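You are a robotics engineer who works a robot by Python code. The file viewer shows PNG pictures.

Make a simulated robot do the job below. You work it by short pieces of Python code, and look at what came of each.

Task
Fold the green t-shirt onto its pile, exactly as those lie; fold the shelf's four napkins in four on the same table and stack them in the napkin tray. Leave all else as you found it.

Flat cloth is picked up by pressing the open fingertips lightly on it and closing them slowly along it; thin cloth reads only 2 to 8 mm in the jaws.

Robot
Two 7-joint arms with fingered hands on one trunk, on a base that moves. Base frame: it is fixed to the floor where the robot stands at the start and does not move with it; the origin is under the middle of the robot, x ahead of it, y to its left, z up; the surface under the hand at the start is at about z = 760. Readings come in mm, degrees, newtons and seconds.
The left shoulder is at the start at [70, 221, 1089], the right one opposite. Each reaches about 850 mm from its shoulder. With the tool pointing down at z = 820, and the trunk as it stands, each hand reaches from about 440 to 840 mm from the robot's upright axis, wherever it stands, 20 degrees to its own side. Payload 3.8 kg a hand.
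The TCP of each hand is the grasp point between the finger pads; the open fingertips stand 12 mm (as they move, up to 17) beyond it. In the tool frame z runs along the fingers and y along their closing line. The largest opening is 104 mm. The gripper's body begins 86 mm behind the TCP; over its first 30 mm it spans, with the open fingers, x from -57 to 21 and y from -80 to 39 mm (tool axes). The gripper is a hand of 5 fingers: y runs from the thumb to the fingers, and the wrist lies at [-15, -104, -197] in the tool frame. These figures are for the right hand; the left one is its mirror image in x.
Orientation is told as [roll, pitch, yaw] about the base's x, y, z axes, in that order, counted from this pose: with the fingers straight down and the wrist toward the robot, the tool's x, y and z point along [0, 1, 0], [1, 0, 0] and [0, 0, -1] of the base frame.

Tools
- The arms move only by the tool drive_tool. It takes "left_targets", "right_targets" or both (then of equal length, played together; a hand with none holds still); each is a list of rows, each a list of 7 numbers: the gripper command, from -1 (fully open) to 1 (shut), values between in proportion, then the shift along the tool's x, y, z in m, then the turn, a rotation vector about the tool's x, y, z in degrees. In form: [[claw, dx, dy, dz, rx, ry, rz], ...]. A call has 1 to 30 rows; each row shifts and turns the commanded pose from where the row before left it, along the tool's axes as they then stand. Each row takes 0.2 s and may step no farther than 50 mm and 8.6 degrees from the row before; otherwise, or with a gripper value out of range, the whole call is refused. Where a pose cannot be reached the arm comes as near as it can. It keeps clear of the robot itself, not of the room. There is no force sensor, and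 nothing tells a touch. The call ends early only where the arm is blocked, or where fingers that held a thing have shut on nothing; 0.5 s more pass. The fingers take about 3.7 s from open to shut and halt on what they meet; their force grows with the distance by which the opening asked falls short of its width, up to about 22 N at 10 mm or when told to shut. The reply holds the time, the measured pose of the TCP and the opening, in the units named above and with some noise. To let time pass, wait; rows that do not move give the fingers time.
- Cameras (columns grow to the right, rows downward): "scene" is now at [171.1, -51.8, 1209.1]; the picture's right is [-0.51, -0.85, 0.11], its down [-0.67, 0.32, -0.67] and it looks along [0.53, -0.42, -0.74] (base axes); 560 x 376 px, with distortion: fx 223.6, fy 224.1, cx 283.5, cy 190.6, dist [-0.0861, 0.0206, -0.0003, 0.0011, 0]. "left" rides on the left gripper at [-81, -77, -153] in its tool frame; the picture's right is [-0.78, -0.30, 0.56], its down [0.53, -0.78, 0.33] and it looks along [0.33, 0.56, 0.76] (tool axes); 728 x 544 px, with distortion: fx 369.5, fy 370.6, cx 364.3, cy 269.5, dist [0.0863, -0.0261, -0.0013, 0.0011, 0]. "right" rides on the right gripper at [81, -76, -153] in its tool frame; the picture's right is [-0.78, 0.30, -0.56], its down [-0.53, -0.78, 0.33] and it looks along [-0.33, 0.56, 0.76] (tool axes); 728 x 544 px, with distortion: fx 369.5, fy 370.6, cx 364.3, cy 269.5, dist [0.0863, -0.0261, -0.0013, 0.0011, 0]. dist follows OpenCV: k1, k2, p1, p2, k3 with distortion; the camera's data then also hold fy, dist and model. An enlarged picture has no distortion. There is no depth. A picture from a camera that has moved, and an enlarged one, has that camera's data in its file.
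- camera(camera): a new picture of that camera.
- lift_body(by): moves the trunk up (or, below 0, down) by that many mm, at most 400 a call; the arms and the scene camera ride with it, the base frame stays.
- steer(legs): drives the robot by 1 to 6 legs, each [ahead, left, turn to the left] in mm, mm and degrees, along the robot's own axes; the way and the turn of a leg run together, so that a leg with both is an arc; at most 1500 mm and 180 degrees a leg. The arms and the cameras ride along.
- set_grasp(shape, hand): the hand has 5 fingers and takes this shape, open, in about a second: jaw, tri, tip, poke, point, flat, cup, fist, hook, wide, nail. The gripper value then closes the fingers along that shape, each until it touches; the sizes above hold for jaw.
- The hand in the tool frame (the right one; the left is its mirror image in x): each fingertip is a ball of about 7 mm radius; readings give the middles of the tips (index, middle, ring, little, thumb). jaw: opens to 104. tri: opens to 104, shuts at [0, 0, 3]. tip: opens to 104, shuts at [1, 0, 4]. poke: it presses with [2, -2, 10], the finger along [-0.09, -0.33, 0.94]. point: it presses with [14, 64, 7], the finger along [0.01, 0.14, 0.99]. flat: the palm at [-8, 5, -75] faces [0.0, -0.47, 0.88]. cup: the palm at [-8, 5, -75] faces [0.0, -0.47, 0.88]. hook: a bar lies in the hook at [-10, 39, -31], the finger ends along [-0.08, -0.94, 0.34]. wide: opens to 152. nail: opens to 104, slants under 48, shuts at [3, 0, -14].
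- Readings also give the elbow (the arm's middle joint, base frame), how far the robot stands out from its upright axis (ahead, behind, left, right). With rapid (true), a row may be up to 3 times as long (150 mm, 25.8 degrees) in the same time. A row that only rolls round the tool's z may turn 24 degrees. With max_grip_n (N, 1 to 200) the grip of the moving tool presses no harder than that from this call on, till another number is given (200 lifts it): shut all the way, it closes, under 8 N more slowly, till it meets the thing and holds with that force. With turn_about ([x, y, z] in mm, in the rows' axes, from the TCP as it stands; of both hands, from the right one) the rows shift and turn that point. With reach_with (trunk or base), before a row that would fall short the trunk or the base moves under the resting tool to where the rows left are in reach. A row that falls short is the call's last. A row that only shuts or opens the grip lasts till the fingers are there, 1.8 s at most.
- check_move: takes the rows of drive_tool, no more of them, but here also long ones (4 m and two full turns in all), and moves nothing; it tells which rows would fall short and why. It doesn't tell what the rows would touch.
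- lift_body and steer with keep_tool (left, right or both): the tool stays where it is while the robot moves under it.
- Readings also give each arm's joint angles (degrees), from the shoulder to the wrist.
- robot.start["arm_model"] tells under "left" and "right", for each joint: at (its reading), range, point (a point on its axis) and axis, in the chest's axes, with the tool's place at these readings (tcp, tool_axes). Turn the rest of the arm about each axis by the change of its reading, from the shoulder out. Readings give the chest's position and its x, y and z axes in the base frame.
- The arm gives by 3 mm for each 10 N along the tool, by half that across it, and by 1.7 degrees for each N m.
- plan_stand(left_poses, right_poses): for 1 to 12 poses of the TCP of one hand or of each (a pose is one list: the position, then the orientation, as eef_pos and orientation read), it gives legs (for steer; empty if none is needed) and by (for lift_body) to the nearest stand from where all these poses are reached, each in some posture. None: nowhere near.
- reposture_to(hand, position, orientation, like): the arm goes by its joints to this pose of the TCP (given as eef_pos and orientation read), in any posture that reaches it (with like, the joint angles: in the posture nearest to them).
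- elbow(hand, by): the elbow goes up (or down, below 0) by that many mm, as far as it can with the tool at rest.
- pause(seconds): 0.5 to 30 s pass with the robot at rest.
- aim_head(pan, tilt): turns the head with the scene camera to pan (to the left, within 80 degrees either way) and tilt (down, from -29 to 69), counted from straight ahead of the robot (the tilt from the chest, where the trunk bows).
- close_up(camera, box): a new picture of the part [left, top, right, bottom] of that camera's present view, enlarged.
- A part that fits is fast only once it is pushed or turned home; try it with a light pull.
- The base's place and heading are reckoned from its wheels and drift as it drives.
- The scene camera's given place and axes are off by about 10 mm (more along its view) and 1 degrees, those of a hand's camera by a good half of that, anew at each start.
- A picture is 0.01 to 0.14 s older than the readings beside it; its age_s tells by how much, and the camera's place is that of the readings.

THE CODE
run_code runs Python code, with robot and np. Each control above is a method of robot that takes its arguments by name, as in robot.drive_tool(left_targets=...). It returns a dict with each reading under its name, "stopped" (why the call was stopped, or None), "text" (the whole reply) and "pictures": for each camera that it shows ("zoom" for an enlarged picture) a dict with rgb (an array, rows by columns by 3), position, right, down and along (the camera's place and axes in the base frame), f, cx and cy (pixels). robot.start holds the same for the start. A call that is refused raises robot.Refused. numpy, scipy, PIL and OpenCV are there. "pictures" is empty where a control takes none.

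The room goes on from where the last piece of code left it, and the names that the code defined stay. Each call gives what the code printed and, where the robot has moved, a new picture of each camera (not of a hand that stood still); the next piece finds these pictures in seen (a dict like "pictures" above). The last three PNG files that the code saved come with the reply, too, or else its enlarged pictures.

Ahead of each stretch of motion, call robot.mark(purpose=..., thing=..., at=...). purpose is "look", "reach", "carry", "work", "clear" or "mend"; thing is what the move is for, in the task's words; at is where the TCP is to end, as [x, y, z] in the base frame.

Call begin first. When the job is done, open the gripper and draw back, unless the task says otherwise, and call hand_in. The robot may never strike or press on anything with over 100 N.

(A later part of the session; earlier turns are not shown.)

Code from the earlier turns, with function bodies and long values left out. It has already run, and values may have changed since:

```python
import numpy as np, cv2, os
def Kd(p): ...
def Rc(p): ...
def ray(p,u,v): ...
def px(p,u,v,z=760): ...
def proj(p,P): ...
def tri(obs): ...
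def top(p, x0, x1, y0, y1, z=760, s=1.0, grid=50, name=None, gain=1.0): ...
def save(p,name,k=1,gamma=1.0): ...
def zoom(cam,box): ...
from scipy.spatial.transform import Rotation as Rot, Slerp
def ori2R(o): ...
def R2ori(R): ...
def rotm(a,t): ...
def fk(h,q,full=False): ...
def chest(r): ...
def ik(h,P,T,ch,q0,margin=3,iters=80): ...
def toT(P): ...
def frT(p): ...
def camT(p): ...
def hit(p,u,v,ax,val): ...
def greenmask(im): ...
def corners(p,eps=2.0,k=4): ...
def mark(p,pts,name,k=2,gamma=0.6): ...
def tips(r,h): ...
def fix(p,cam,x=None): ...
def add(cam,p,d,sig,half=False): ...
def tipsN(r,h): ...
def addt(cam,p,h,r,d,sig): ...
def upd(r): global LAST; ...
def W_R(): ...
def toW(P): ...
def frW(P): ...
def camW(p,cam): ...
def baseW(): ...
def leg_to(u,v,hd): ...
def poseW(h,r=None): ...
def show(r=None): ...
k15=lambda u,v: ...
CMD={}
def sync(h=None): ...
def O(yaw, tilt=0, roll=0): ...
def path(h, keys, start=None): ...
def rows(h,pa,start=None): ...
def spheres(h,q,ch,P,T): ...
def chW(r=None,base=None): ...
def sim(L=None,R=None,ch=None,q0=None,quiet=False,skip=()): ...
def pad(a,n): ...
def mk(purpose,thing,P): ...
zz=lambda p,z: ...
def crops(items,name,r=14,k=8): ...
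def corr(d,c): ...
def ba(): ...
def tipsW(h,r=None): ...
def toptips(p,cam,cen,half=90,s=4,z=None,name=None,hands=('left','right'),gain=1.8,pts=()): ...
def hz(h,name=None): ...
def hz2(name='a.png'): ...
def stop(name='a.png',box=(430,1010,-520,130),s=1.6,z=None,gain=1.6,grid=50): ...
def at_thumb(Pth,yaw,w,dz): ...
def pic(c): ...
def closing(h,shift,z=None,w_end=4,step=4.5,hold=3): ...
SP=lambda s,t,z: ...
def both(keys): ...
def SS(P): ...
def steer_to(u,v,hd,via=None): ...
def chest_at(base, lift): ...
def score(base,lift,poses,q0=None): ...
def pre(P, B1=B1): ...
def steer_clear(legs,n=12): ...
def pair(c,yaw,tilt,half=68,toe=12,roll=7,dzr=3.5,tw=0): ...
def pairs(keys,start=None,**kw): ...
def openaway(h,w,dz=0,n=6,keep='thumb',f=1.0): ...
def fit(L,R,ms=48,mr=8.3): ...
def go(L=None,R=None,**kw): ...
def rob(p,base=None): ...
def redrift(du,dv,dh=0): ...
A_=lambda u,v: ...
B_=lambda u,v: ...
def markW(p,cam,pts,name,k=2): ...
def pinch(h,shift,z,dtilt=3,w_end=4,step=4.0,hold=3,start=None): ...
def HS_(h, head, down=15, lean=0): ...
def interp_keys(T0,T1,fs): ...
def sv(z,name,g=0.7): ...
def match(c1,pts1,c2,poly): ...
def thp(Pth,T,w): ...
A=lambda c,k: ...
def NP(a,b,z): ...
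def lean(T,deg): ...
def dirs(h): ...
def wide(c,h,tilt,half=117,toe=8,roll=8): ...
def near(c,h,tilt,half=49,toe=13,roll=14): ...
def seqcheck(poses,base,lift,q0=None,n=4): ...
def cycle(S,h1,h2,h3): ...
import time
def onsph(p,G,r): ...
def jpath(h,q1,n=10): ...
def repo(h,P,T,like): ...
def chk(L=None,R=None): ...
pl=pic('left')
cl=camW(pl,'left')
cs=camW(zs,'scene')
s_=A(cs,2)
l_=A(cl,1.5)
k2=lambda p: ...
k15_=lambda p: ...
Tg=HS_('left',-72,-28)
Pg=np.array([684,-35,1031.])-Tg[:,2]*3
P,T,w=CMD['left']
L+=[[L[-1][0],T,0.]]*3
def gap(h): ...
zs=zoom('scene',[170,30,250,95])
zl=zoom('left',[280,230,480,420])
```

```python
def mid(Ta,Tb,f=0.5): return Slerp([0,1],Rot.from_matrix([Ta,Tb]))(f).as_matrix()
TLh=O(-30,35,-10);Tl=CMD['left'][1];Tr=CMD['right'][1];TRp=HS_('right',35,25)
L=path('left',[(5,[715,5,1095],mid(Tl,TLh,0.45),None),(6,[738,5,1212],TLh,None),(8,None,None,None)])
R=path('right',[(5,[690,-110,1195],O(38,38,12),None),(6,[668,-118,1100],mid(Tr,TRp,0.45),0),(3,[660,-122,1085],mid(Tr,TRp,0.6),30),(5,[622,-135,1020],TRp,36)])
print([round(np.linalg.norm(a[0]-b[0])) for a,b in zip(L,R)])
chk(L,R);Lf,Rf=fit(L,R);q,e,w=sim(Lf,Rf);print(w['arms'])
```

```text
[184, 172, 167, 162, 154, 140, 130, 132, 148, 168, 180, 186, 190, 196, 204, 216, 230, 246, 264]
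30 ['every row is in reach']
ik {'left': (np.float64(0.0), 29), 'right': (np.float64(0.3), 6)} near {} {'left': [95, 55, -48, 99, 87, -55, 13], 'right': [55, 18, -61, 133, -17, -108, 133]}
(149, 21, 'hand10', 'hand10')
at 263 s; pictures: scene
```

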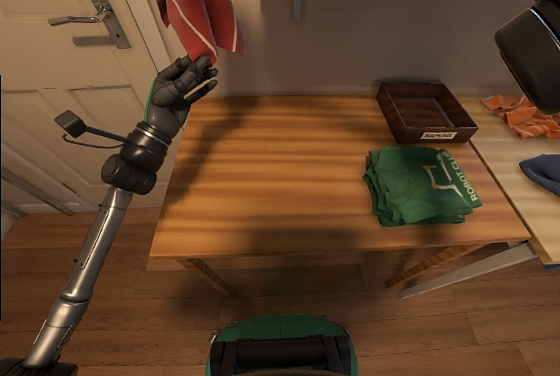

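```python
L=path('left',[(8,[715,5,1095],mid(Tl,TLh,0.5),None),(8,[738,5,1212],TLh,None),(8,None,None,None)])
R=path('right',[(8,[690,-110,1195],O(38,38,12),None),(8,[668,-118,1100],mid(Tr,TRp,0.45),0),(3,[660,-122,1085],mid(Tr,TRp,0.6),30),(5,[635,-125,1020],TRp,36)])
print(len(fit(L,R)[0]))
mk('mend','red napkin',L[-1][0])
r=go(L,R);show()
time.sleep(2.0)
zs=zoom('scene',[130,0,300,130]);save(zs,'zs.png',1.8,0.7)
```

```text
24
left at [ 737.9    4.4 1210.3] off [-0.1 -0.6 -1.7] 0.4 w 0.0
right at [ 635.  -125.  1019.5] off [-0.  -0.  -0.5] 0.1 w 34.0
left [ 737.9    4.4 1210.3] [ -9.6 -34.8 -30.3] w 0.0 q [94, 54, -47, 99, 86, -56, 13]
right [ 635.  -125.  1019.5] [ 64.9   0.1 -55. ] w 34.0 q [57, 17, -61, 130, -16, -107, 134]
base [ 129.8 -145.8   -0.2] chest [ 158. -145. 1114.] pitch 10.8 travel [-189.0, 267.0] t 268.9
at 271 s; pictures: scene, right, left, zs.png
```

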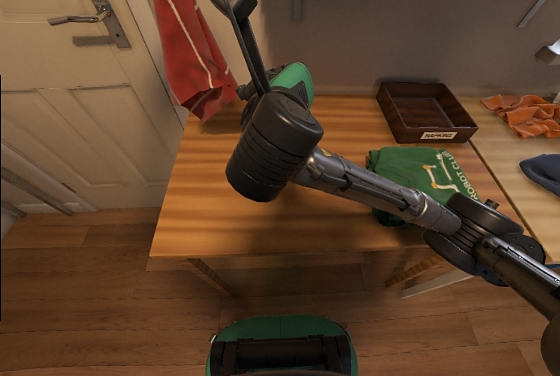

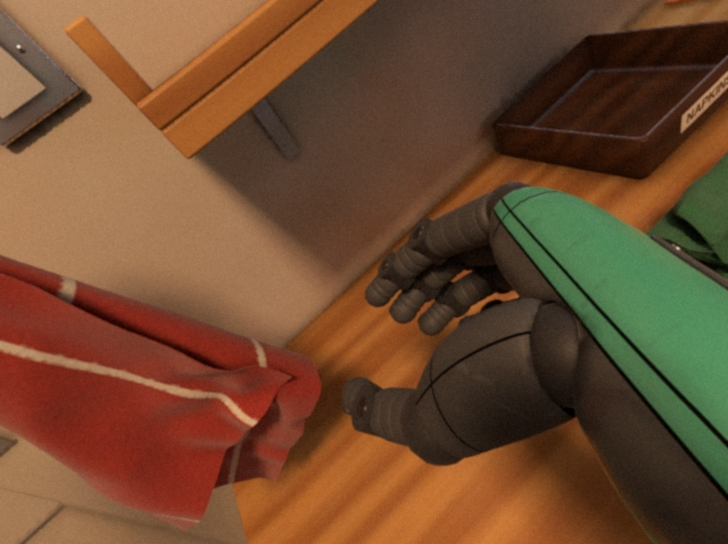

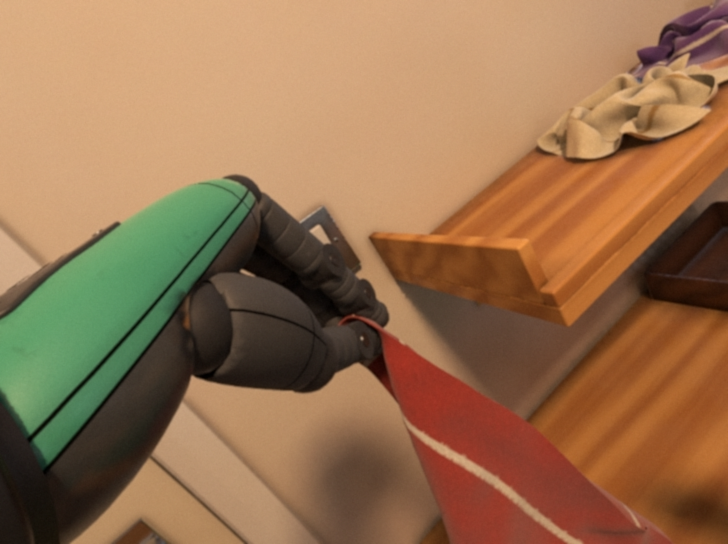

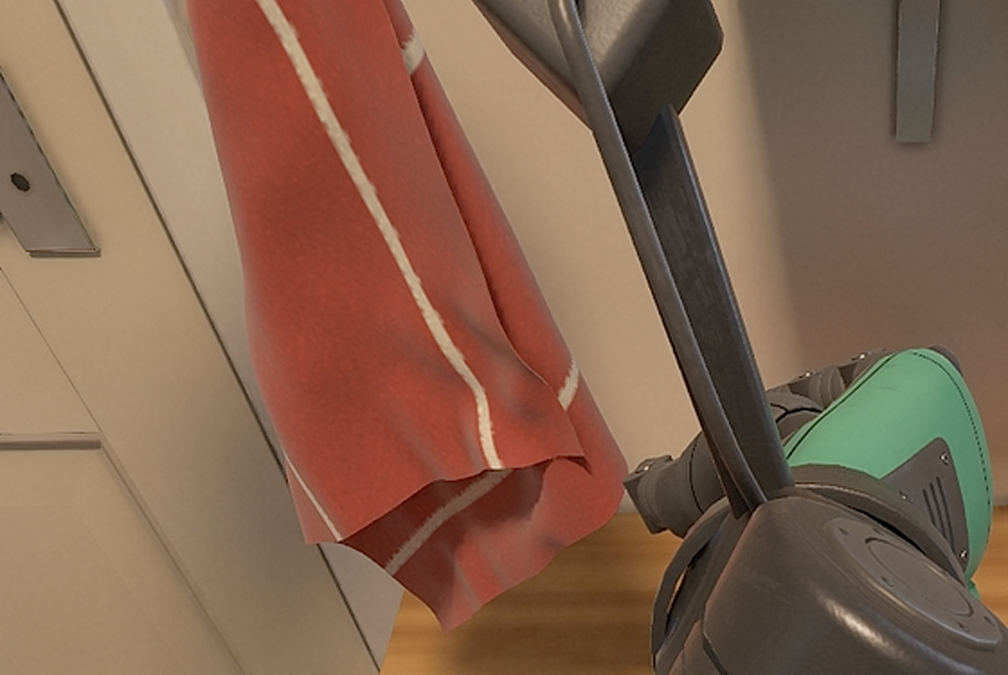

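```python
zs=zoom('scene',[190,50,260,125]);save(zs,'zs.png',1.8,0.7)
zr=zoom('right',[170,310,380,510]);save(zr,'zr.png',1.3,0.7)
```

```text
at 275 s; pictures: zs.png, zr.png
```

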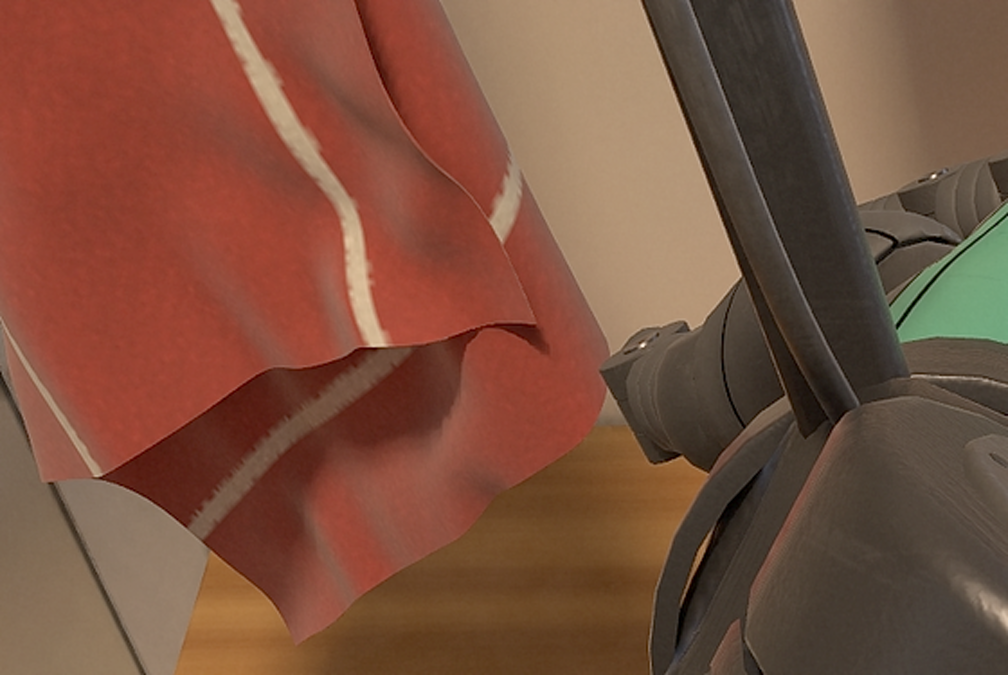

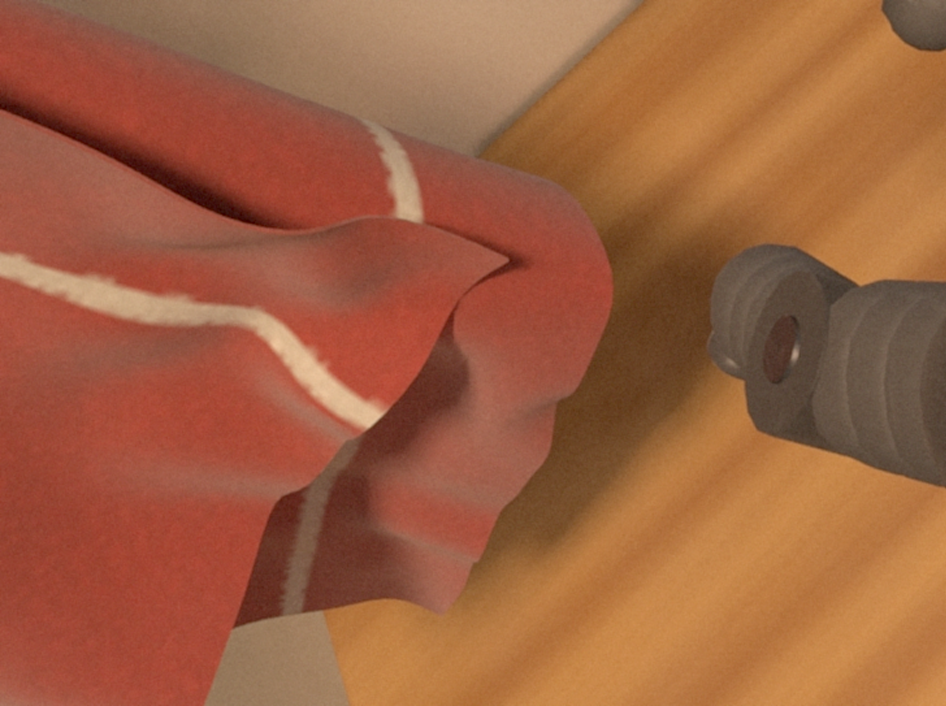

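```python
cs=camW(zs,'scene');cr=camW(zr,'right');s_=A(cs,1.8);r_=A(cr,1.3)
kk=lambda k:(lambda p:((p[0]+.5)/k-.5,(p[1]+.5)/k-.5))
print('tip',tri([s_(536,324),r_(510,260)]))
print('stripe end',tri([s_(376,347),r_(375,420)]),'kink',tri([s_(345,205),r_(255,318)]))
print('lowest',tri([s_(297,643),r_(443,613)]))
print('side edge');match(cs,[kk(1.8)(p) for p in [(520,285),(495,232),(460,188),(415,145),(385,85),(362,20)]],cr,[kk(1.3)(p) for p in [(510,260),(450,230),(385,216),(300,231),(240,222),(120,160),(0,108)]])
print('bottom edge');match(cs,[kk(1.8)(p) for p in [(490,324),(440,340),(270,370)]],cr,[kk(1.3)(p) for p in [(510,260),(460,298),(440,350),(375,425),(340,450),(275,503),(240,610)]])
print('back stripe');match(cs,[kk(1.8)(p) for p in [(514,175),(503,225)]],cr,[kk(1.3)(p) for p in [(368,120),(395,160),(410,220)]])
match(cs,[kk(1.8)(p) for p in [(395,355),(300,425),(200,525)]],cr,[kk(1.3)(p) for p in [(350,440),(315,490),(292,610)]])
print('back edge');match(cs,[kk(1.8)(p) for p in [(603,400),(560,455),(495,497)]],cr,[kk(1.3)(p) for p in [(560,185),(605,260),(605,330),(565,398),(548,455)]])
tp=tipsW('right');print(tp.round(0),proj(cs,tp[4])*1.8,proj(cr,tp[4])*1.3,cs['position'],cr['position'])
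```

```text
tip (array([713.8, -63.6, 968.7]), [0.4, 0.4])
stripe end (array([708.7, -27.6, 967.5]), [1.1, 1.1]) kink (array([728.5, -23.9, 988.9]), [1.3, 1.3])
lowest (array([775.6,  42.9, 832.3]), [2.0, 2.0])
side edge
(288.6666666666667, 158.11111111111111) -> [368. 188.] (array([711.9, -62.8, 978.9]), [0.0, 0.0])
(274.77777777777777, 128.66666666666666) -> [327. 173.] (array([713.8, -59.5, 989.6]), [0.0, 0.0])
(255.33333333333331, 104.22222222222221) -> [283. 168.] (array([716.4, -53.7, 997.7]), [0.1, 0.1])
(230.33333333333331, 80.33333333333333) -> [233. 177.] (array([ 711.6,  -47.7, 1009.1]), [0.0, 0.0])
(213.66666666666666, 47.0) -> [184. 171.] (array([ 702.7,  -46.9, 1025.1]), [0.0, 0.0])
(200.88888888888889, 10.88888888888889) -> [137. 146.] (array([ 704.9,  -45.2, 1035.9]), [0.0, 0.0])
bottom edge
(272.0, 179.77777777777777) -> [362. 223.] (array([718.7, -52.6, 965.8]), [0.0, 0.0])
(244.22222222222223, 188.66666666666666) -> [338. 269.] (array([712.3, -42.2, 966.1]), [0.1, 0.1])
(149.77777777777777, 205.33333333333331) -> [229. 373.] (array([735.6,   6.3, 944.9]), [0.1, 0.1])
back stripe
(285.3333333333333, 97.0) -> [301. 119.] (array([734. , -61.2, 991.4]), [0.8, 0.8])
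(279.22222222222223, 124.77777777777777) -> [302. 120.] (array([793.2, -43.9, 947.8]), [0.4, 0.4])
(219.22222222222223, 197.0) -> [269. 338.] (array([697.9, -31.1, 975.3]), [5.6, 5.6])
(166.44444444444443, 235.88888888888889) -> [263. 348.] (array([779.4,  19.4, 901.3]), [0.0, 0.0])
(110.88888888888889, 291.44444444444446) -> [234. 421.] (array([837. ,  82.4, 828.6]), [0.1, 0.1])
back edge
(334.77777777777777, 222.0) -> [441. 160.] (array([775.5, -64.6, 909.5]), [0.0, 0.0])
(310.88888888888886, 252.55555555555554) -> [465. 252.] (array([716.8, -62.4, 933.4]), [0.0, 0.0])
(274.77777777777777, 275.88888888888886) -> [434. 306.] (array([727.8, -41.5, 914.3]), [0.0, 0.0])
[[ 654. -142. 1024.]
 [ 649. -146. 1007.]
 [ 641. -154.  995.]
 [ 628. -164.  986.]
 [ 622. -102. 1018.]] [[646.77092443 349.80505844]] [[754.14874242 316.58839883]] [ 309.48688118 -149.13081709 1212.18505363] [ 515.38554106 -122.2935752  1151.16615492]
at 275 s; pictures: none, as the robot has not moved
```

```python
TR2=HS_('right',82,8)
R=path('right',[(7,[712,-138,985],TR2,34)])
chk(None,R);sim(None,fit(None,R)[1])
mk('reach','red napkin',R[-1][0])
r=go(None,R);show()
zs=zoom('scene',[180,45,280,130]);save(zs,'zs.png',1.8,0.7)
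zr=zoom('right',[170,230,430,470]);save(zr,'zr.png',1.3,0.7)
```

```text
7 ['every row is in reach']
ik {'left': (0, 0), 'right': (np.float64(0.1), 5)} near {} {'left': [94, 54, -47, 99, 86, -56, 13], 'right': [59, 48, -60, 111, 28, -15, 121]}
right at [ 711.5 -137.7  984.7] off [-0.5  0.3 -0.3] 0.3 w 33.0
left [ 737.6    4.4 1210.1] [ -9.6 -34.8 -30.3] w 0.0 q [94, 55, -47, 99, 86, -56, 13]
right [ 711.5 -137.7  984.7] [81.9  0.2 -8.2] w 33.0 q [58, 48, -59, 111, 29, -16, 120]
base [ 129.8 -145.8   -0.2] chest [ 157. -145. 1114.] pitch 10.8 travel [-189.0, 267.0] t 277.0
at 277 s; pictures: scene, right, zs.png, zr.png
```

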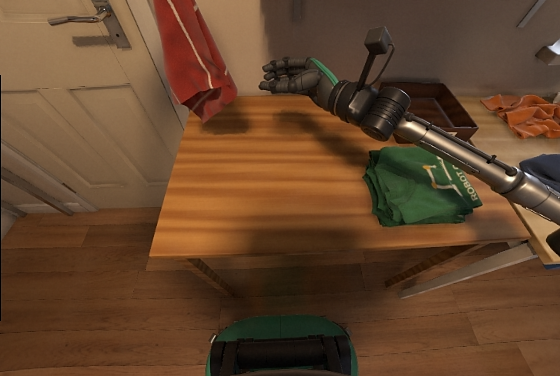

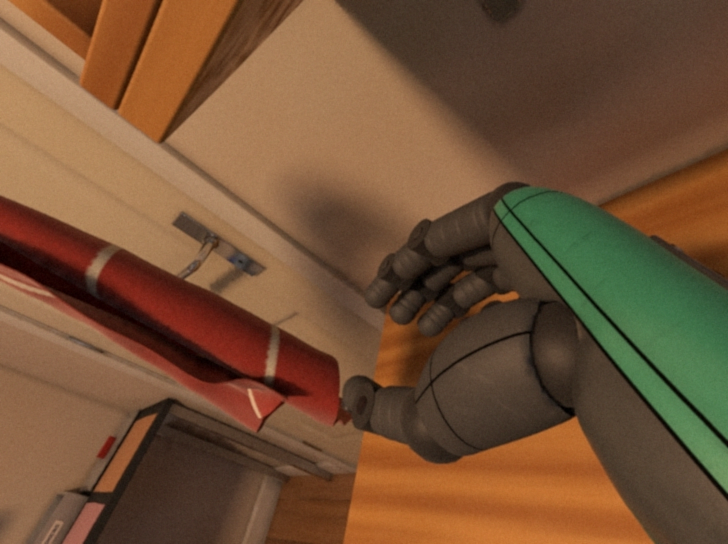

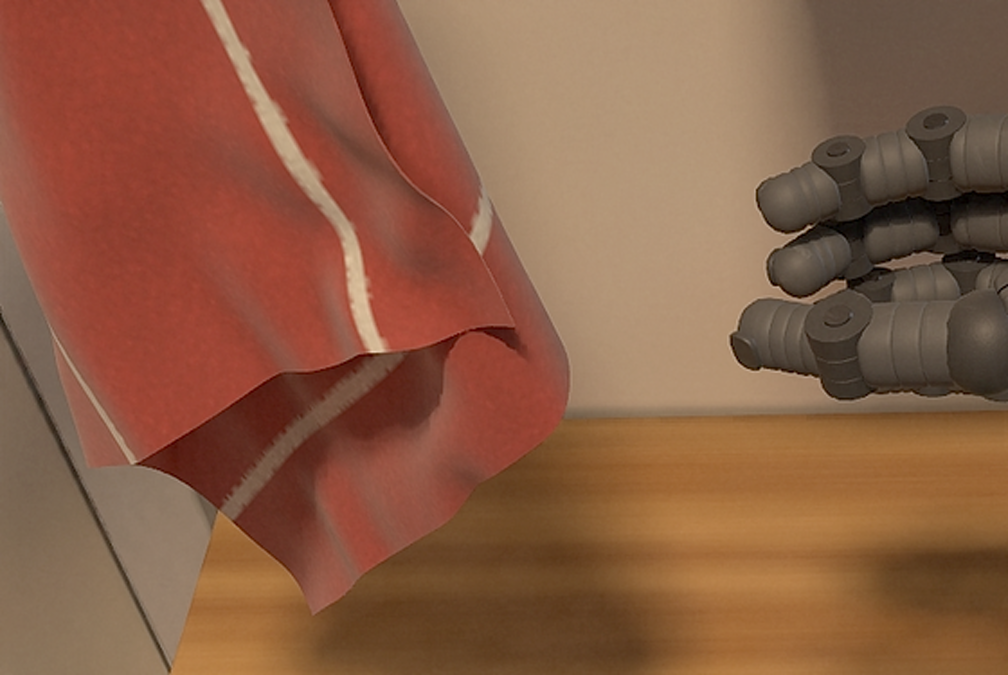

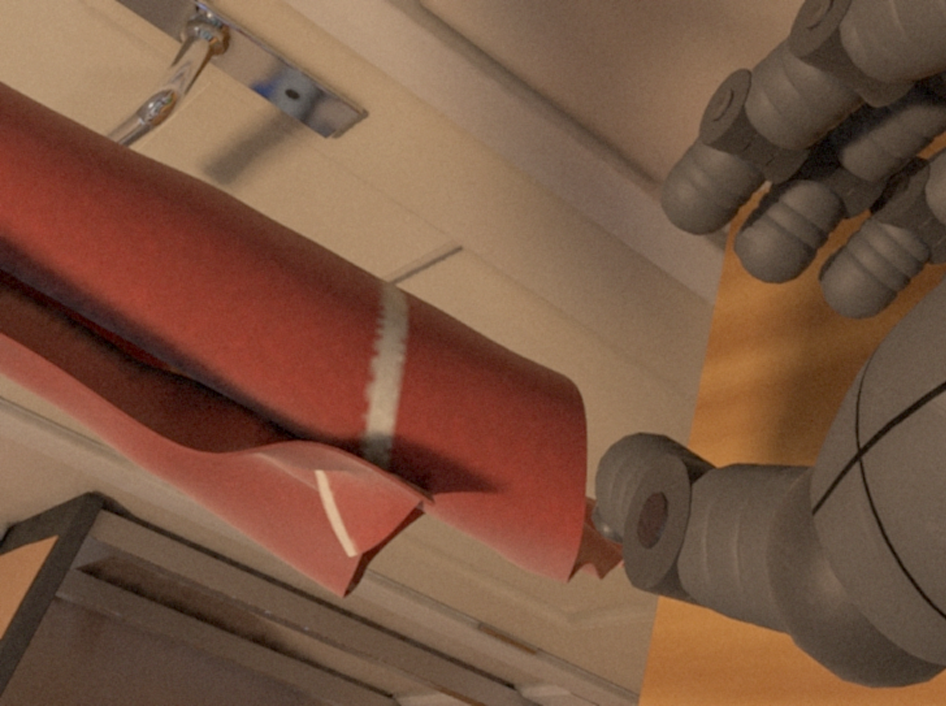

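```python
cs=camW(zs,'scene');cr=camW(zr,'right');s_=A(cs,1.8);r_=A(cr,1.3)
print('tip',tri([s_(515,328),r_(436,502)]))
print('stripe end',tri([s_(376,352),r_(352,553)]))
print('side edge');match(cs,[kk(1.8)(p) for p in [(500,292),(478,248),(440,205),(400,168),(372,115),(345,40)]],cr,[kk(1.3)(p) for p in [(436,502),(380,465),(320,441),(260,447),(200,452),(140,425),(0,333)]])
print('back stripe');match(cs,[kk(1.8)(p) for p in [(484,200),(482,222),(478,243)]],cr,[kk(1.3)(p) for p in [(394,285),(388,370),(375,462)]])
print('back edge');match(cs,[kk(1.8)(p) for p in [(568,385),(558,425),(520,455),(478,482)]],cr,[kk(1.3)(p) for p in [(570,380),(585,420),(585,510),(568,580)]])
tp=tipsW('right');print(tp.round(0),tri([s_(785,205),r_(700,195)]),tri([s_(768,335),r_(632,475)]))
```

```text
tip (array([695. , -71.7, 981.8]), [1.2, 1.2])
stripe end (array([691.1, -37.8, 978.4]), [1.0, 1.0])
side edge
(277.55555555555554, 162.0) -> [314. 372.] (array([696.8, -69.7, 988.5]), [0.0, 0.0])
(265.3333333333333, 137.55555555555554) -> [276. 351.] (array([698.2, -66.5, 998.4]), [0.0, 0.0])
(244.22222222222223, 113.66666666666666) -> [222. 342.] (array([ 696.6,  -60.3, 1009.5]), [0.0, 0.0])
(222.0, 93.11111111111111) -> [160. 347.] (array([ 691.1,  -54.6, 1020.6]), [0.0, 0.0])
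(206.44444444444443, 63.66666666666667) -> [111. 328.] (array([ 691. ,  -51.4, 1031.8]), [0.0, 0.0])
(191.44444444444443, 22.0) -> [ 56. 293.] (array([ 693.2,  -49.2, 1045.8]), [0.1, 0.1])
back stripe
(268.6666666666667, 110.88888888888889) -> [299. 280.] (array([ 716.7,  -66.4, 1000. ]), [0.1, 0.1])
(267.55555555555554, 123.11111111111111) -> [295. 306.] (array([710.4, -66.2, 998.1]), [0.0, 0.0])
(265.3333333333333, 134.77777777777777) -> [292. 331.] (array([704.9, -65.3, 996.1]), [0.0, 0.0])
back edge
(315.3333333333333, 213.66666666666666) -> [450. 378.] (array([707.9, -80. , 956.8]), [0.0, 0.0])
(309.77777777777777, 235.88888888888889) -> [440. 433.] (array([695. , -77.8, 953.9]), [0.0, 0.0])
(288.6666666666667, 252.55555555555554) -> [437. 446.] (array([696.1, -66.1, 945.1]), [0.4, 0.4])
(265.3333333333333, 267.55555555555554) -> [437. 446.] (array([701.3, -52. , 934.3]), [1.0, 1.0])
[[ 736. -136.  990.]
 [ 735. -139.  973.]
 [ 735. -145.  957.]
 [ 735. -159.  944.]
 [ 687. -131.  984.]] (array([ 735.4, -138.2,  989.1]), [1.2, 1.2]) (array([ 687.6, -133. ,  984.5]), [2.3, 2.3])
at 277 s; pictures: none, as the robot has not moved
```

```python
TR3=HS_('right',85,5)
R=path('right',[(2,[695,-100,995],TR3,28),(4,[698,-55,998],TR3,28)])
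mk('reach','red napkin',R[-1][0])
r=go(None,R)
zs=zoom('scene',[180,45,280,130]);save(zs,'zs.png',1.8,0.7)
zr=zoom('right',[250,240,470,440]);save(zr,'zr.png',1.3,0.7)
```

```text
right at [698.9 -54.4 997.6] off [ 0.9  0.6 -0.4] 0.5 w 29.2
at 280 s; pictures: scene, right, zs.png, zr.png
```

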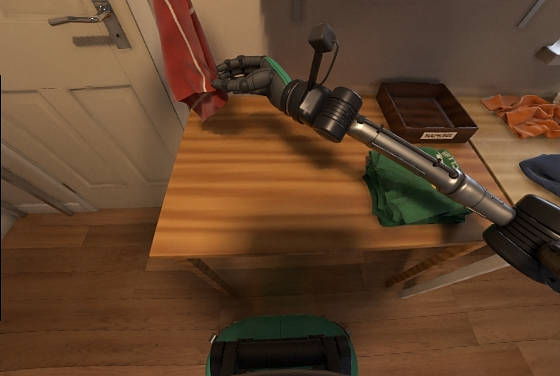

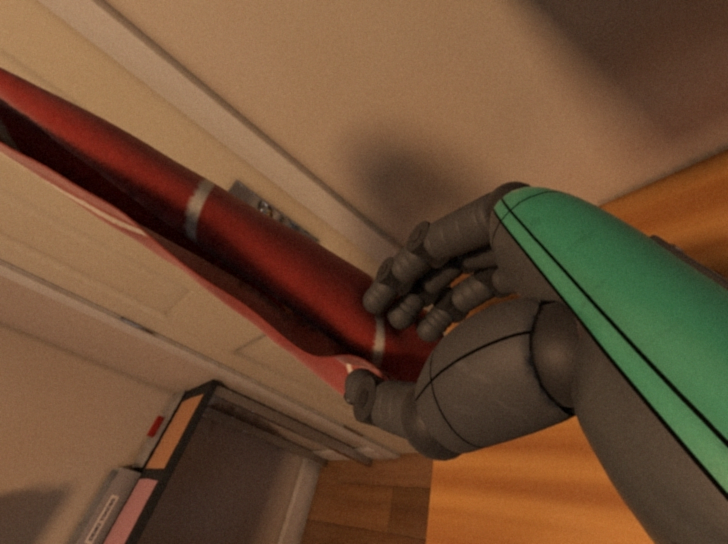

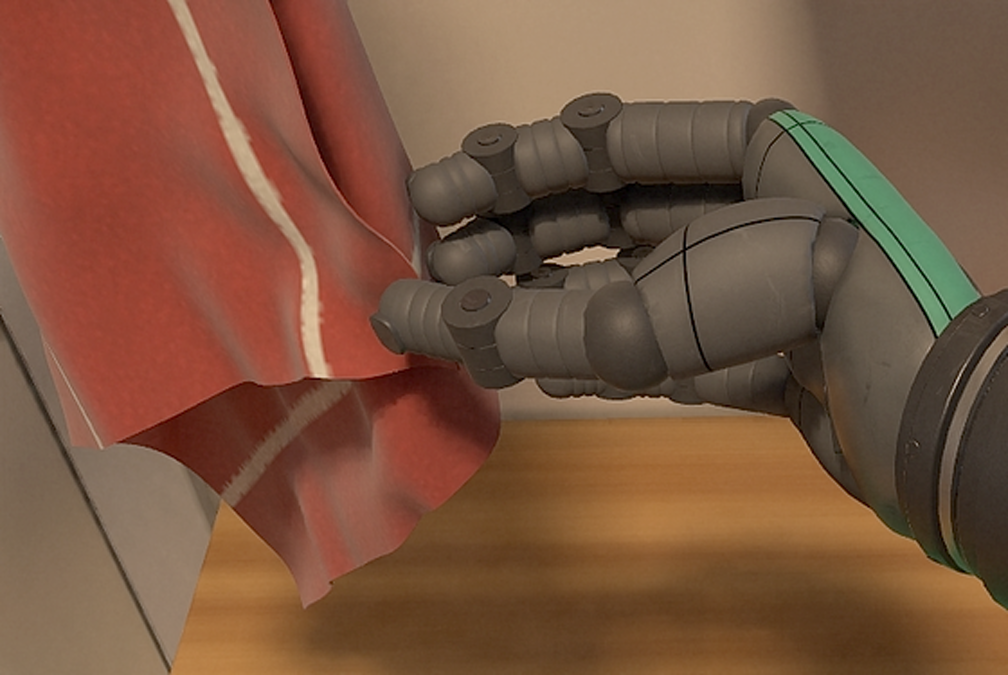

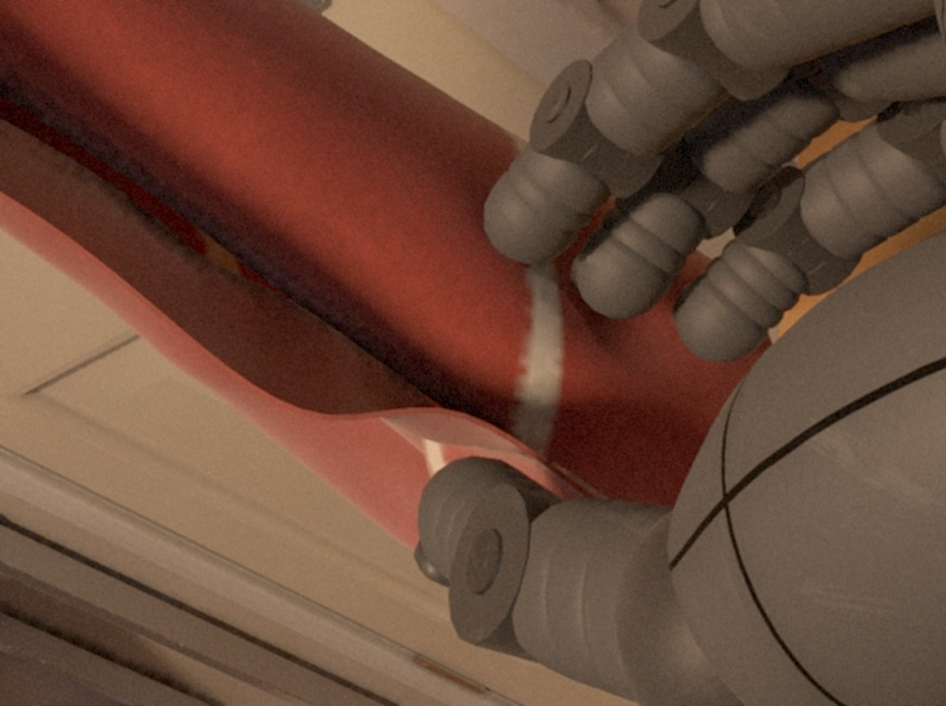

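```python
R=path('right',[(2,[701,-45,997],TR3,26),(4,[706,-44,997],TR3,4)]);R+=[[R[-1][0],TR3,0.]]*3
r=go(None,R,max_grip_n=15);print(gap('right'))
zs=zoom('scene',[180,45,280,130]);save(zs,'zs.png',1.8,0.7)
zr=zoom('right',[270,250,450,410]);save(zr,'zr.png',1.3,0.7)
```

```text
right at [705.8 -43.3 995.8] off [-0.2  0.7 -1.2] 0.6 w 6.8
[13.1 14. ]
at 283 s; pictures: scene, right, zs.png, zr.png
```

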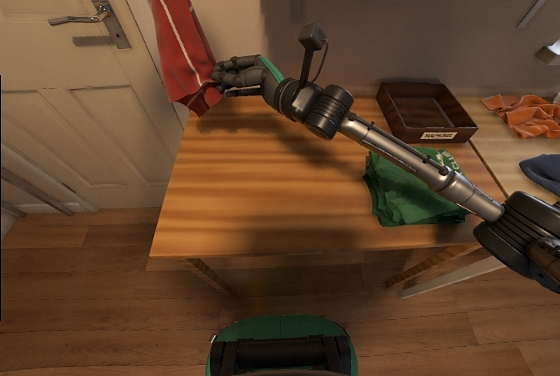

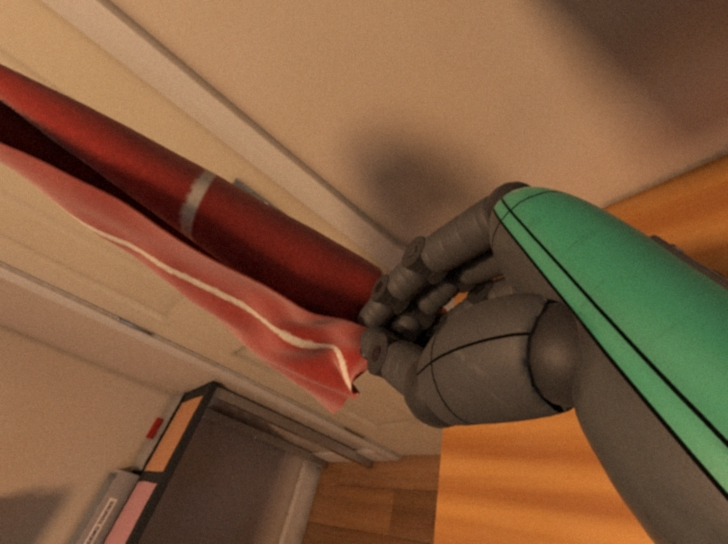

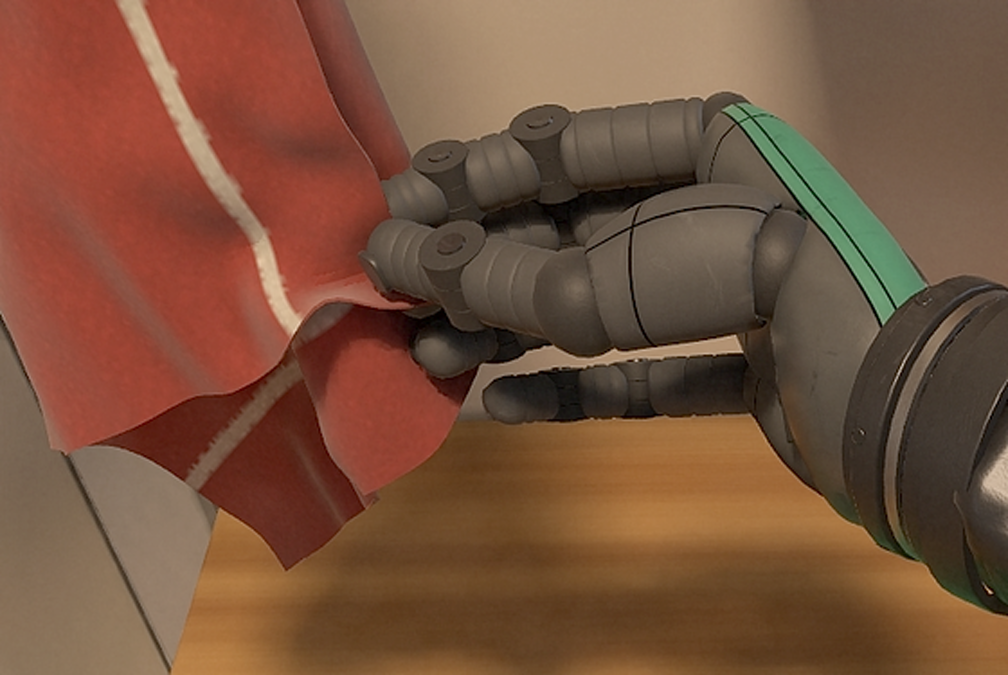

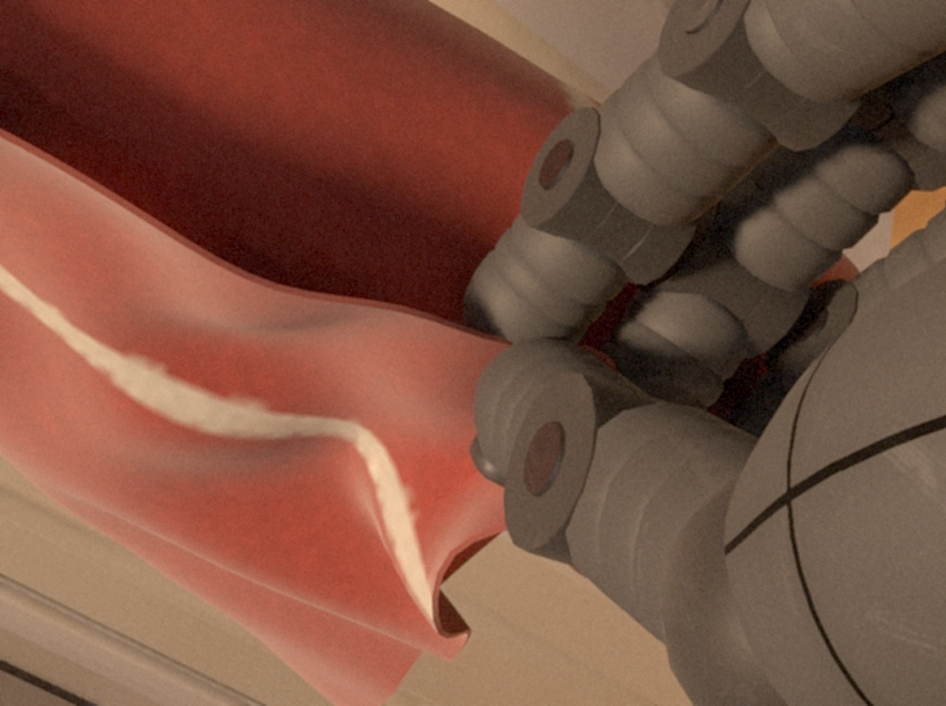

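```python
h1=-30;e1,e2=dirs(h1);c0=np.array([612,-45,1040.])
PL=c0+e2*115;PR=c0-e2*115+[0,0,6];TL=O(h1,12,0);TR=O(h1+10,12,8)
Tl=CMD['left'][1];Tr=CMD['right'][1]
L=path('left',[(8,[700,45,1130],mid(Tl,TL),None),(8,PL,TL,None)])
R=path('right',[(8,[632,-118,1005],mid(Tr,TR),None),(8,PR,TR,None)])
print([round(np.linalg.norm(a[0]-b[0])) for a,b in zip(L,R)])
chk(L,R);Lf,Rf=fit(L,R);q,e,w=sim(Lf,Rf);print(w['arms'])
```

```text
[219, 216, 215, 215, 215, 216, 216, 216, 216, 216, 217, 218, 220, 223, 226, 230]
16 ['every row is in reach']
ik {'left': (np.float64(0.2), 12), 'right': (np.float64(0.0), 15)} near {} {'left': [85, 70, -54, 117, 81, -64, 17], 'right': [116, 24, -81, 127, 63, -112, 116]}
(58, 15, 'hand10', 'hand10')
at 285 s; pictures: scene
```

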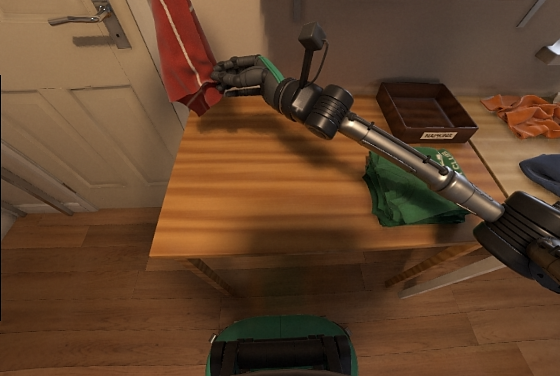

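```python
TR=O(h1+16,18,16);TL=O(h1,16,0)
L=path('left',[(8,[700,45,1130],mid(Tl,TL),None),(8,PL,TL,None)])
R=path('right',[(8,[632,-118,1005],mid(Tr,TR),None),(8,PR,TR,None)])
Lf,Rf=fit(L,R);q,e,w=sim(Lf,Rf)
assert max(v[0] for v in e.values())<3
mk('mend','red napkin',PR)
r=go(L,R);show();print(gap('left'),gap('right'))
```

```text
ik {'left': (np.float64(0.2), 0), 'right': (np.float64(0.0), 15)} near {} {'left': [82, 73, -53, 119, 80, -59, 18], 'right': [100, 29, -72, 137, 44, -112, 107]}
left at [ 669.    55.  1037.9] off [-0.5  0.4 -2.1] 0.3 w 0.0
right at [ 554.5 -143.5 1045.4] off [-0.   1.  -0.6] 0.3 w 6.4
left [ 669.    55.  1037.9] [  0.  -16.  -30.3] w 0.0 q [82, 73, -53, 120, 80, -58, 18]
right [ 554.5 -143.5 1045.4] [ 16.  -17.8 -14.2] w 6.4 q [102, 29, -73, 137, 45, -111, 108]
base [ 129.8 -145.8   -0.2] chest [ 158. -145. 1113.] pitch 10.8 travel [-189.0, 267.0] t 289.0
[12.8 13.8] [12.6 14. ]
at 289 s; pictures: scene, right, left
```

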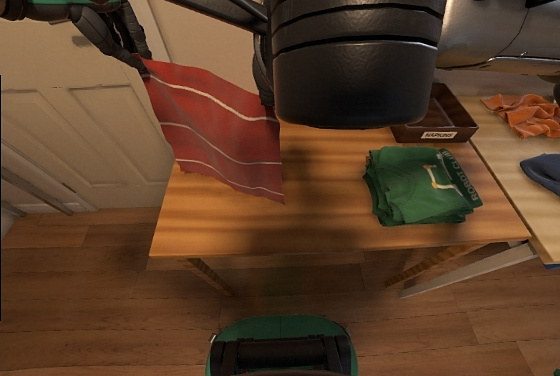

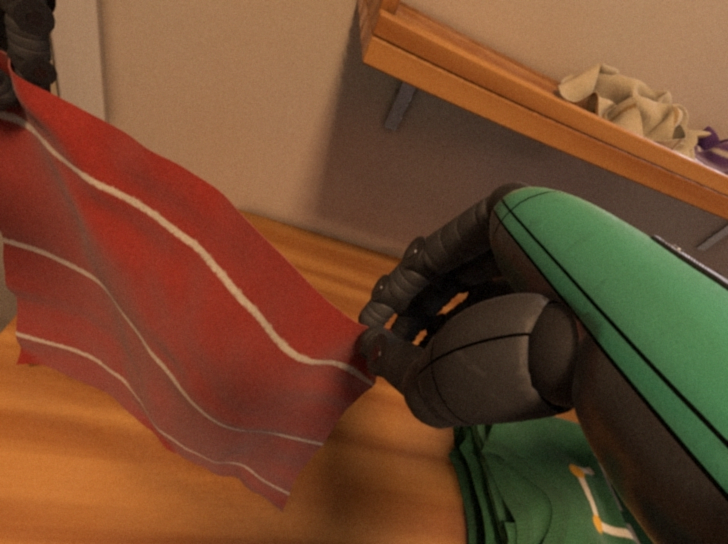

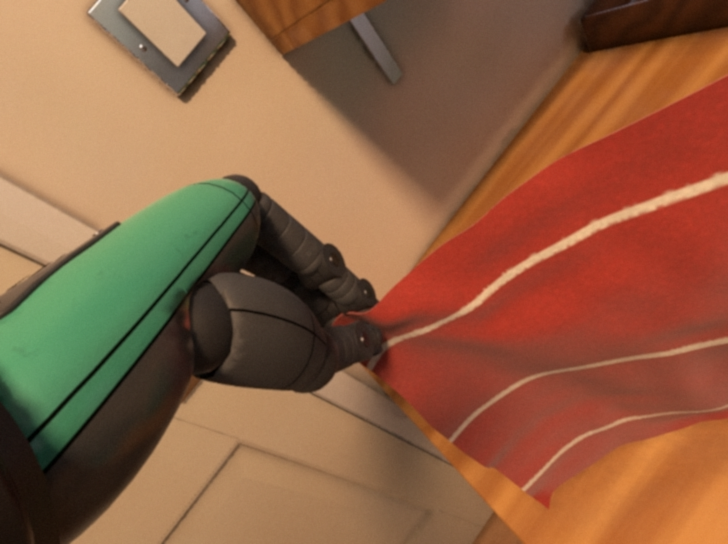

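```python
pl=pic('left');pr=pic('right');zs=zoom('scene',[125,40,305,215])
cl=camW(pl,'left');cr=camW(pr,'right');cs=camW(zs,'scene');save(zs,'zs.png',1.8,0.7)
print('BL',tri([(cl,549,508),(cr,18,365)]))
ps=pic('scene');c=camW(ps,'scene')
print('BL',tri([(cl,549,508),(cr,18,365),(c,182,173)]),'BR',tri([(cr,282,512),(c,286,205)]))
print('s2L',tri([(cl,450,442),(cr,3,240),(c,163,124)]),'s2R',tri([(cr,323,444),(c,282,164)]),'s1R',tri([(cr,373,380),(c,278,121)]))
```

```text
BL (array([644.2,  77.5, 804.9]), [1.7, 1.7])
BL (array([651.8,  81.3, 782.8]), [2.3, 6.2, 4.2]) BR (array([ 564.7, -172. ,  753. ]), [0.7, 0.7])
s2L (array([674.6,  80.8, 914.6]), [2.9, 6.4, 5.7]) s2R (array([ 567. , -163.3,  901.8]), [1.1, 1.1]) s1R (array([ 557.7, -157.2, 1007.3]), [2.1, 2.1])
at 293 s; pictures: zs.png
```

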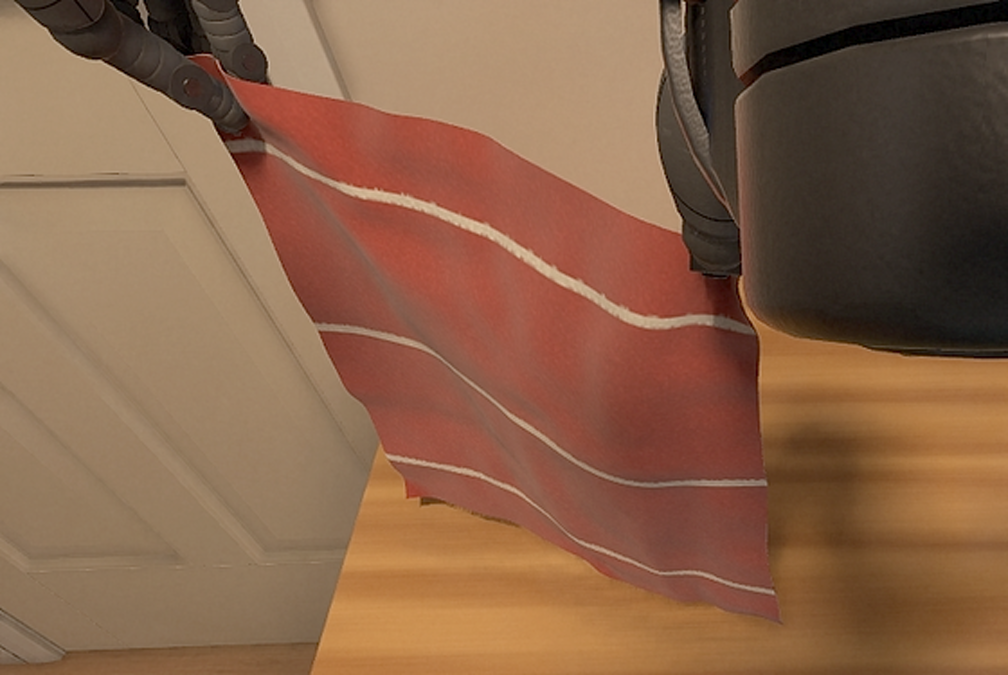

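```python
K=[(2,68,1030,0),(2,135,975,6),(2,186,912,12),(2,214,868,16)]
L=path('left',[(n,zz(c0+e2*116+e1*a,z),O(h1-2*i,14-2*i,-2*i),None) for i,(n,a,z,d) in enumerate(K)])
R=path('right',[(n,zz(c0-e2*116+e1*(a+d),z+4),O(h1+16-2*i,16,16-i),None) for i,(n,a,z,d) in enumerate(K)])
print([round(np.linalg.norm(a[0]-b[0])) for a,b in zip(L,R)])
chk(L,R);Lf,Rf=fit(L,R);q,e,w=sim(Lf,Rf);print(w['arms'])
```

```text
[231, 232, 232, 232, 232, 232, 232, 233]
9 ['every row is in reach']
ik {'left': (np.float64(0.1), 5), 'right': (np.float64(0.0), 8)} near {} {'left': [82, 24, -63, 55, 80, -52, -13], 'right': [85, 43, -85, 108, 24, -73, 96]}
(101, 1, 'hand10', 'hand10')
at 293 s; pictures: scene
```

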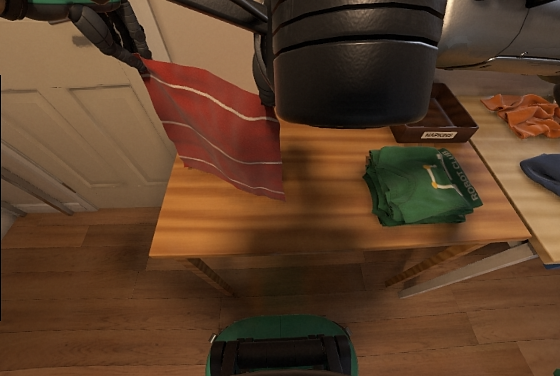

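```python
mk('work','red napkin',R[-1][0])
r=go(L,R);print(gap('left'),gap('right'))
c=stop('a.png',box=(500,920,-320,120),s=2.2)
```

```text
left at [854.1 -52.1 866.1] off [-1.2 -0.5 -1.9] 0.1 w 0.0
right at [ 751.7 -260.   870.9] off [-1.5  0.5 -1.1] 0.4 w 6.4
[12.2 12.8] [12.6 13.4]
at 296 s; pictures: scene, right, left, a.png
```

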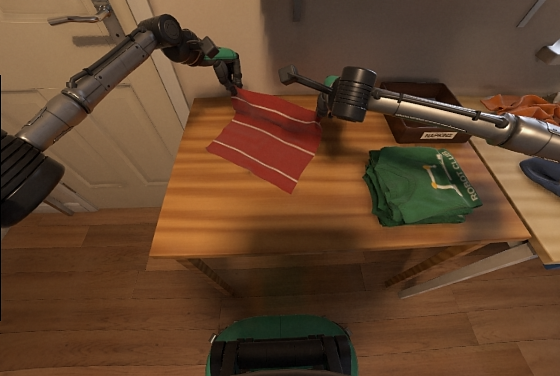

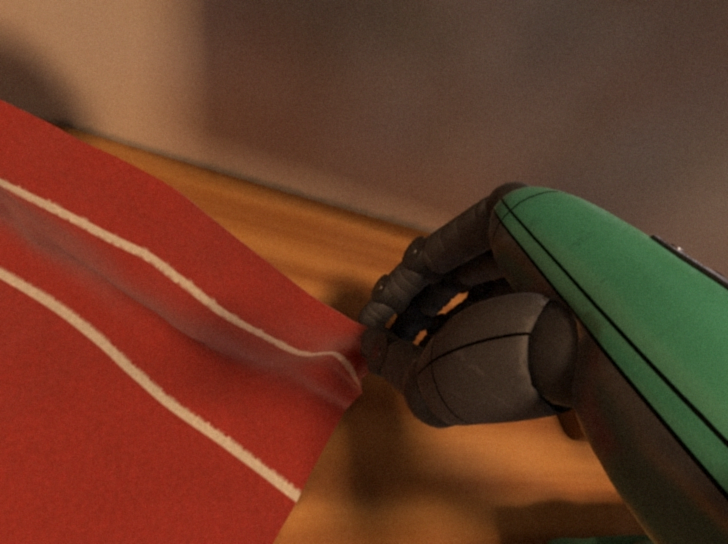

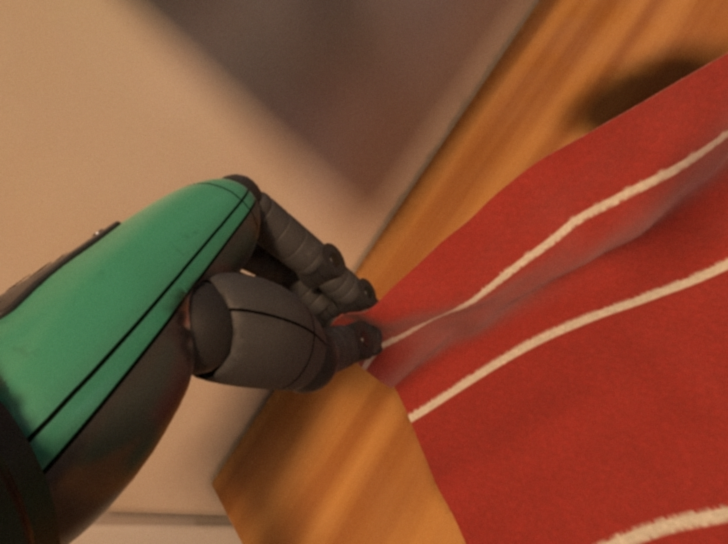

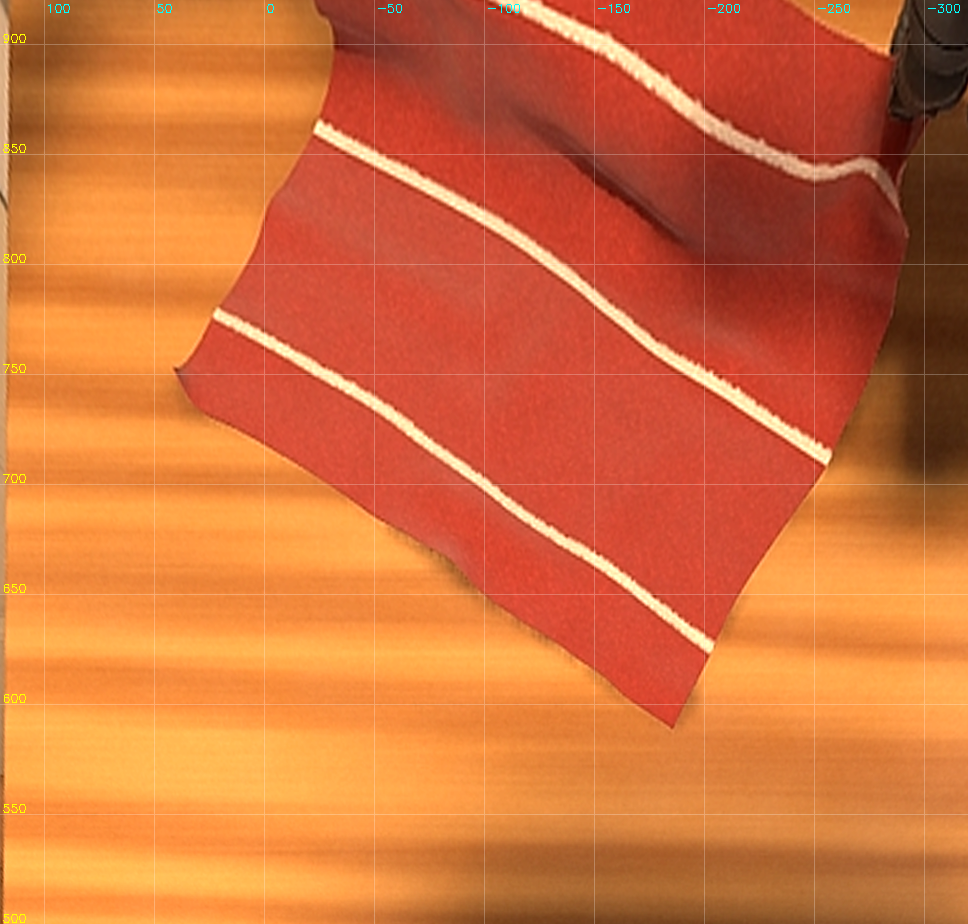

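```python
def frame(BL,BR):
    BL=np.array([BL[0],BL[1],0.]);BR=np.array([BR[0],BR[1],0.]);W=np.linalg.norm(BL-BR);e2=(BL-BR)/W;e1=np.array([e2[1],-e2[0],0])
    return (lambda a,b,z:BL+e1*a-e2*b+[0,0,z]),e1,e2,np.degrees(np.arctan2(e1[1],e1[0])),W
NP,e1,e2,h1,W=frame((740,43),(589,-186));print(h1,W,[(round((CMD[h][0]-NP(0,0,0))@e1),round(-(CMD[h][0]-NP(0,0,0))@e2)) for h in CMD])
L=path('left',[(2,NP(110,14,866),O(h1,14,-5),None),(2,NP(74,13,833),O(h1+2,21,-4),None),(2,NP(44,12,801),O(h1+3,27,-3),None),(2,NP(23,12,778),O(h1+4,31,-2),None)])
R=path('right',[(2,NP(106,249,871),O(h1+12,19,11),None),(2,NP(65,250,836),O(h1+10,23,8),None),(2,NP(34,251,803),O(h1+8,27,5),None),(2,NP(13,251,779),O(h1+6,31,3),None)])
print([round(np.linalg.norm(a[0]-b[0])) for a,b in zip(L,R)])
chk(L,R);Lf,Rf=fit(L,R);q,e,w=sim(Lf,Rf);print(w['arms'])
if max(v[0] for v in e.values())<3:
    mk('work','red napkin',R[-1][0])
    r=go(L,R);print(gap('left'),gap('right'))
    c=stop('a.png',box=(500,920,-320,120),s=2.2)
```

```text
-33.400404778883654 274.3027524469997 [(148, 15), (178, 246)]
[233, 235, 236, 237, 238, 239, 239, 239]
8 ['every row is in reach']
ik {'left': (np.float64(0.1), 7), 'right': (np.float64(0.2), 7)} near {('left', 'table'): (22, 7, 'hand4'), ('right', 'table'): (23, 7, 'hand4')} {'left': [44, 54, -53, 97, 44, -14, 17], 'right': [58, 20, -89, 109, -19, -112, 102]}
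(43, 7, 'hand10', 'hand10')
left at [751.5  20.6 776.2] off [-1.1  0.3 -1.8] 0.5 w 0.0
right at [ 611.4 -173.3  778.4] off [-1.2  0.4 -0.6] 0.3 w 6.4
[12.2 12.3] [12.5 14.1]
at 301 s; pictures: scene, right, left, a.png
```

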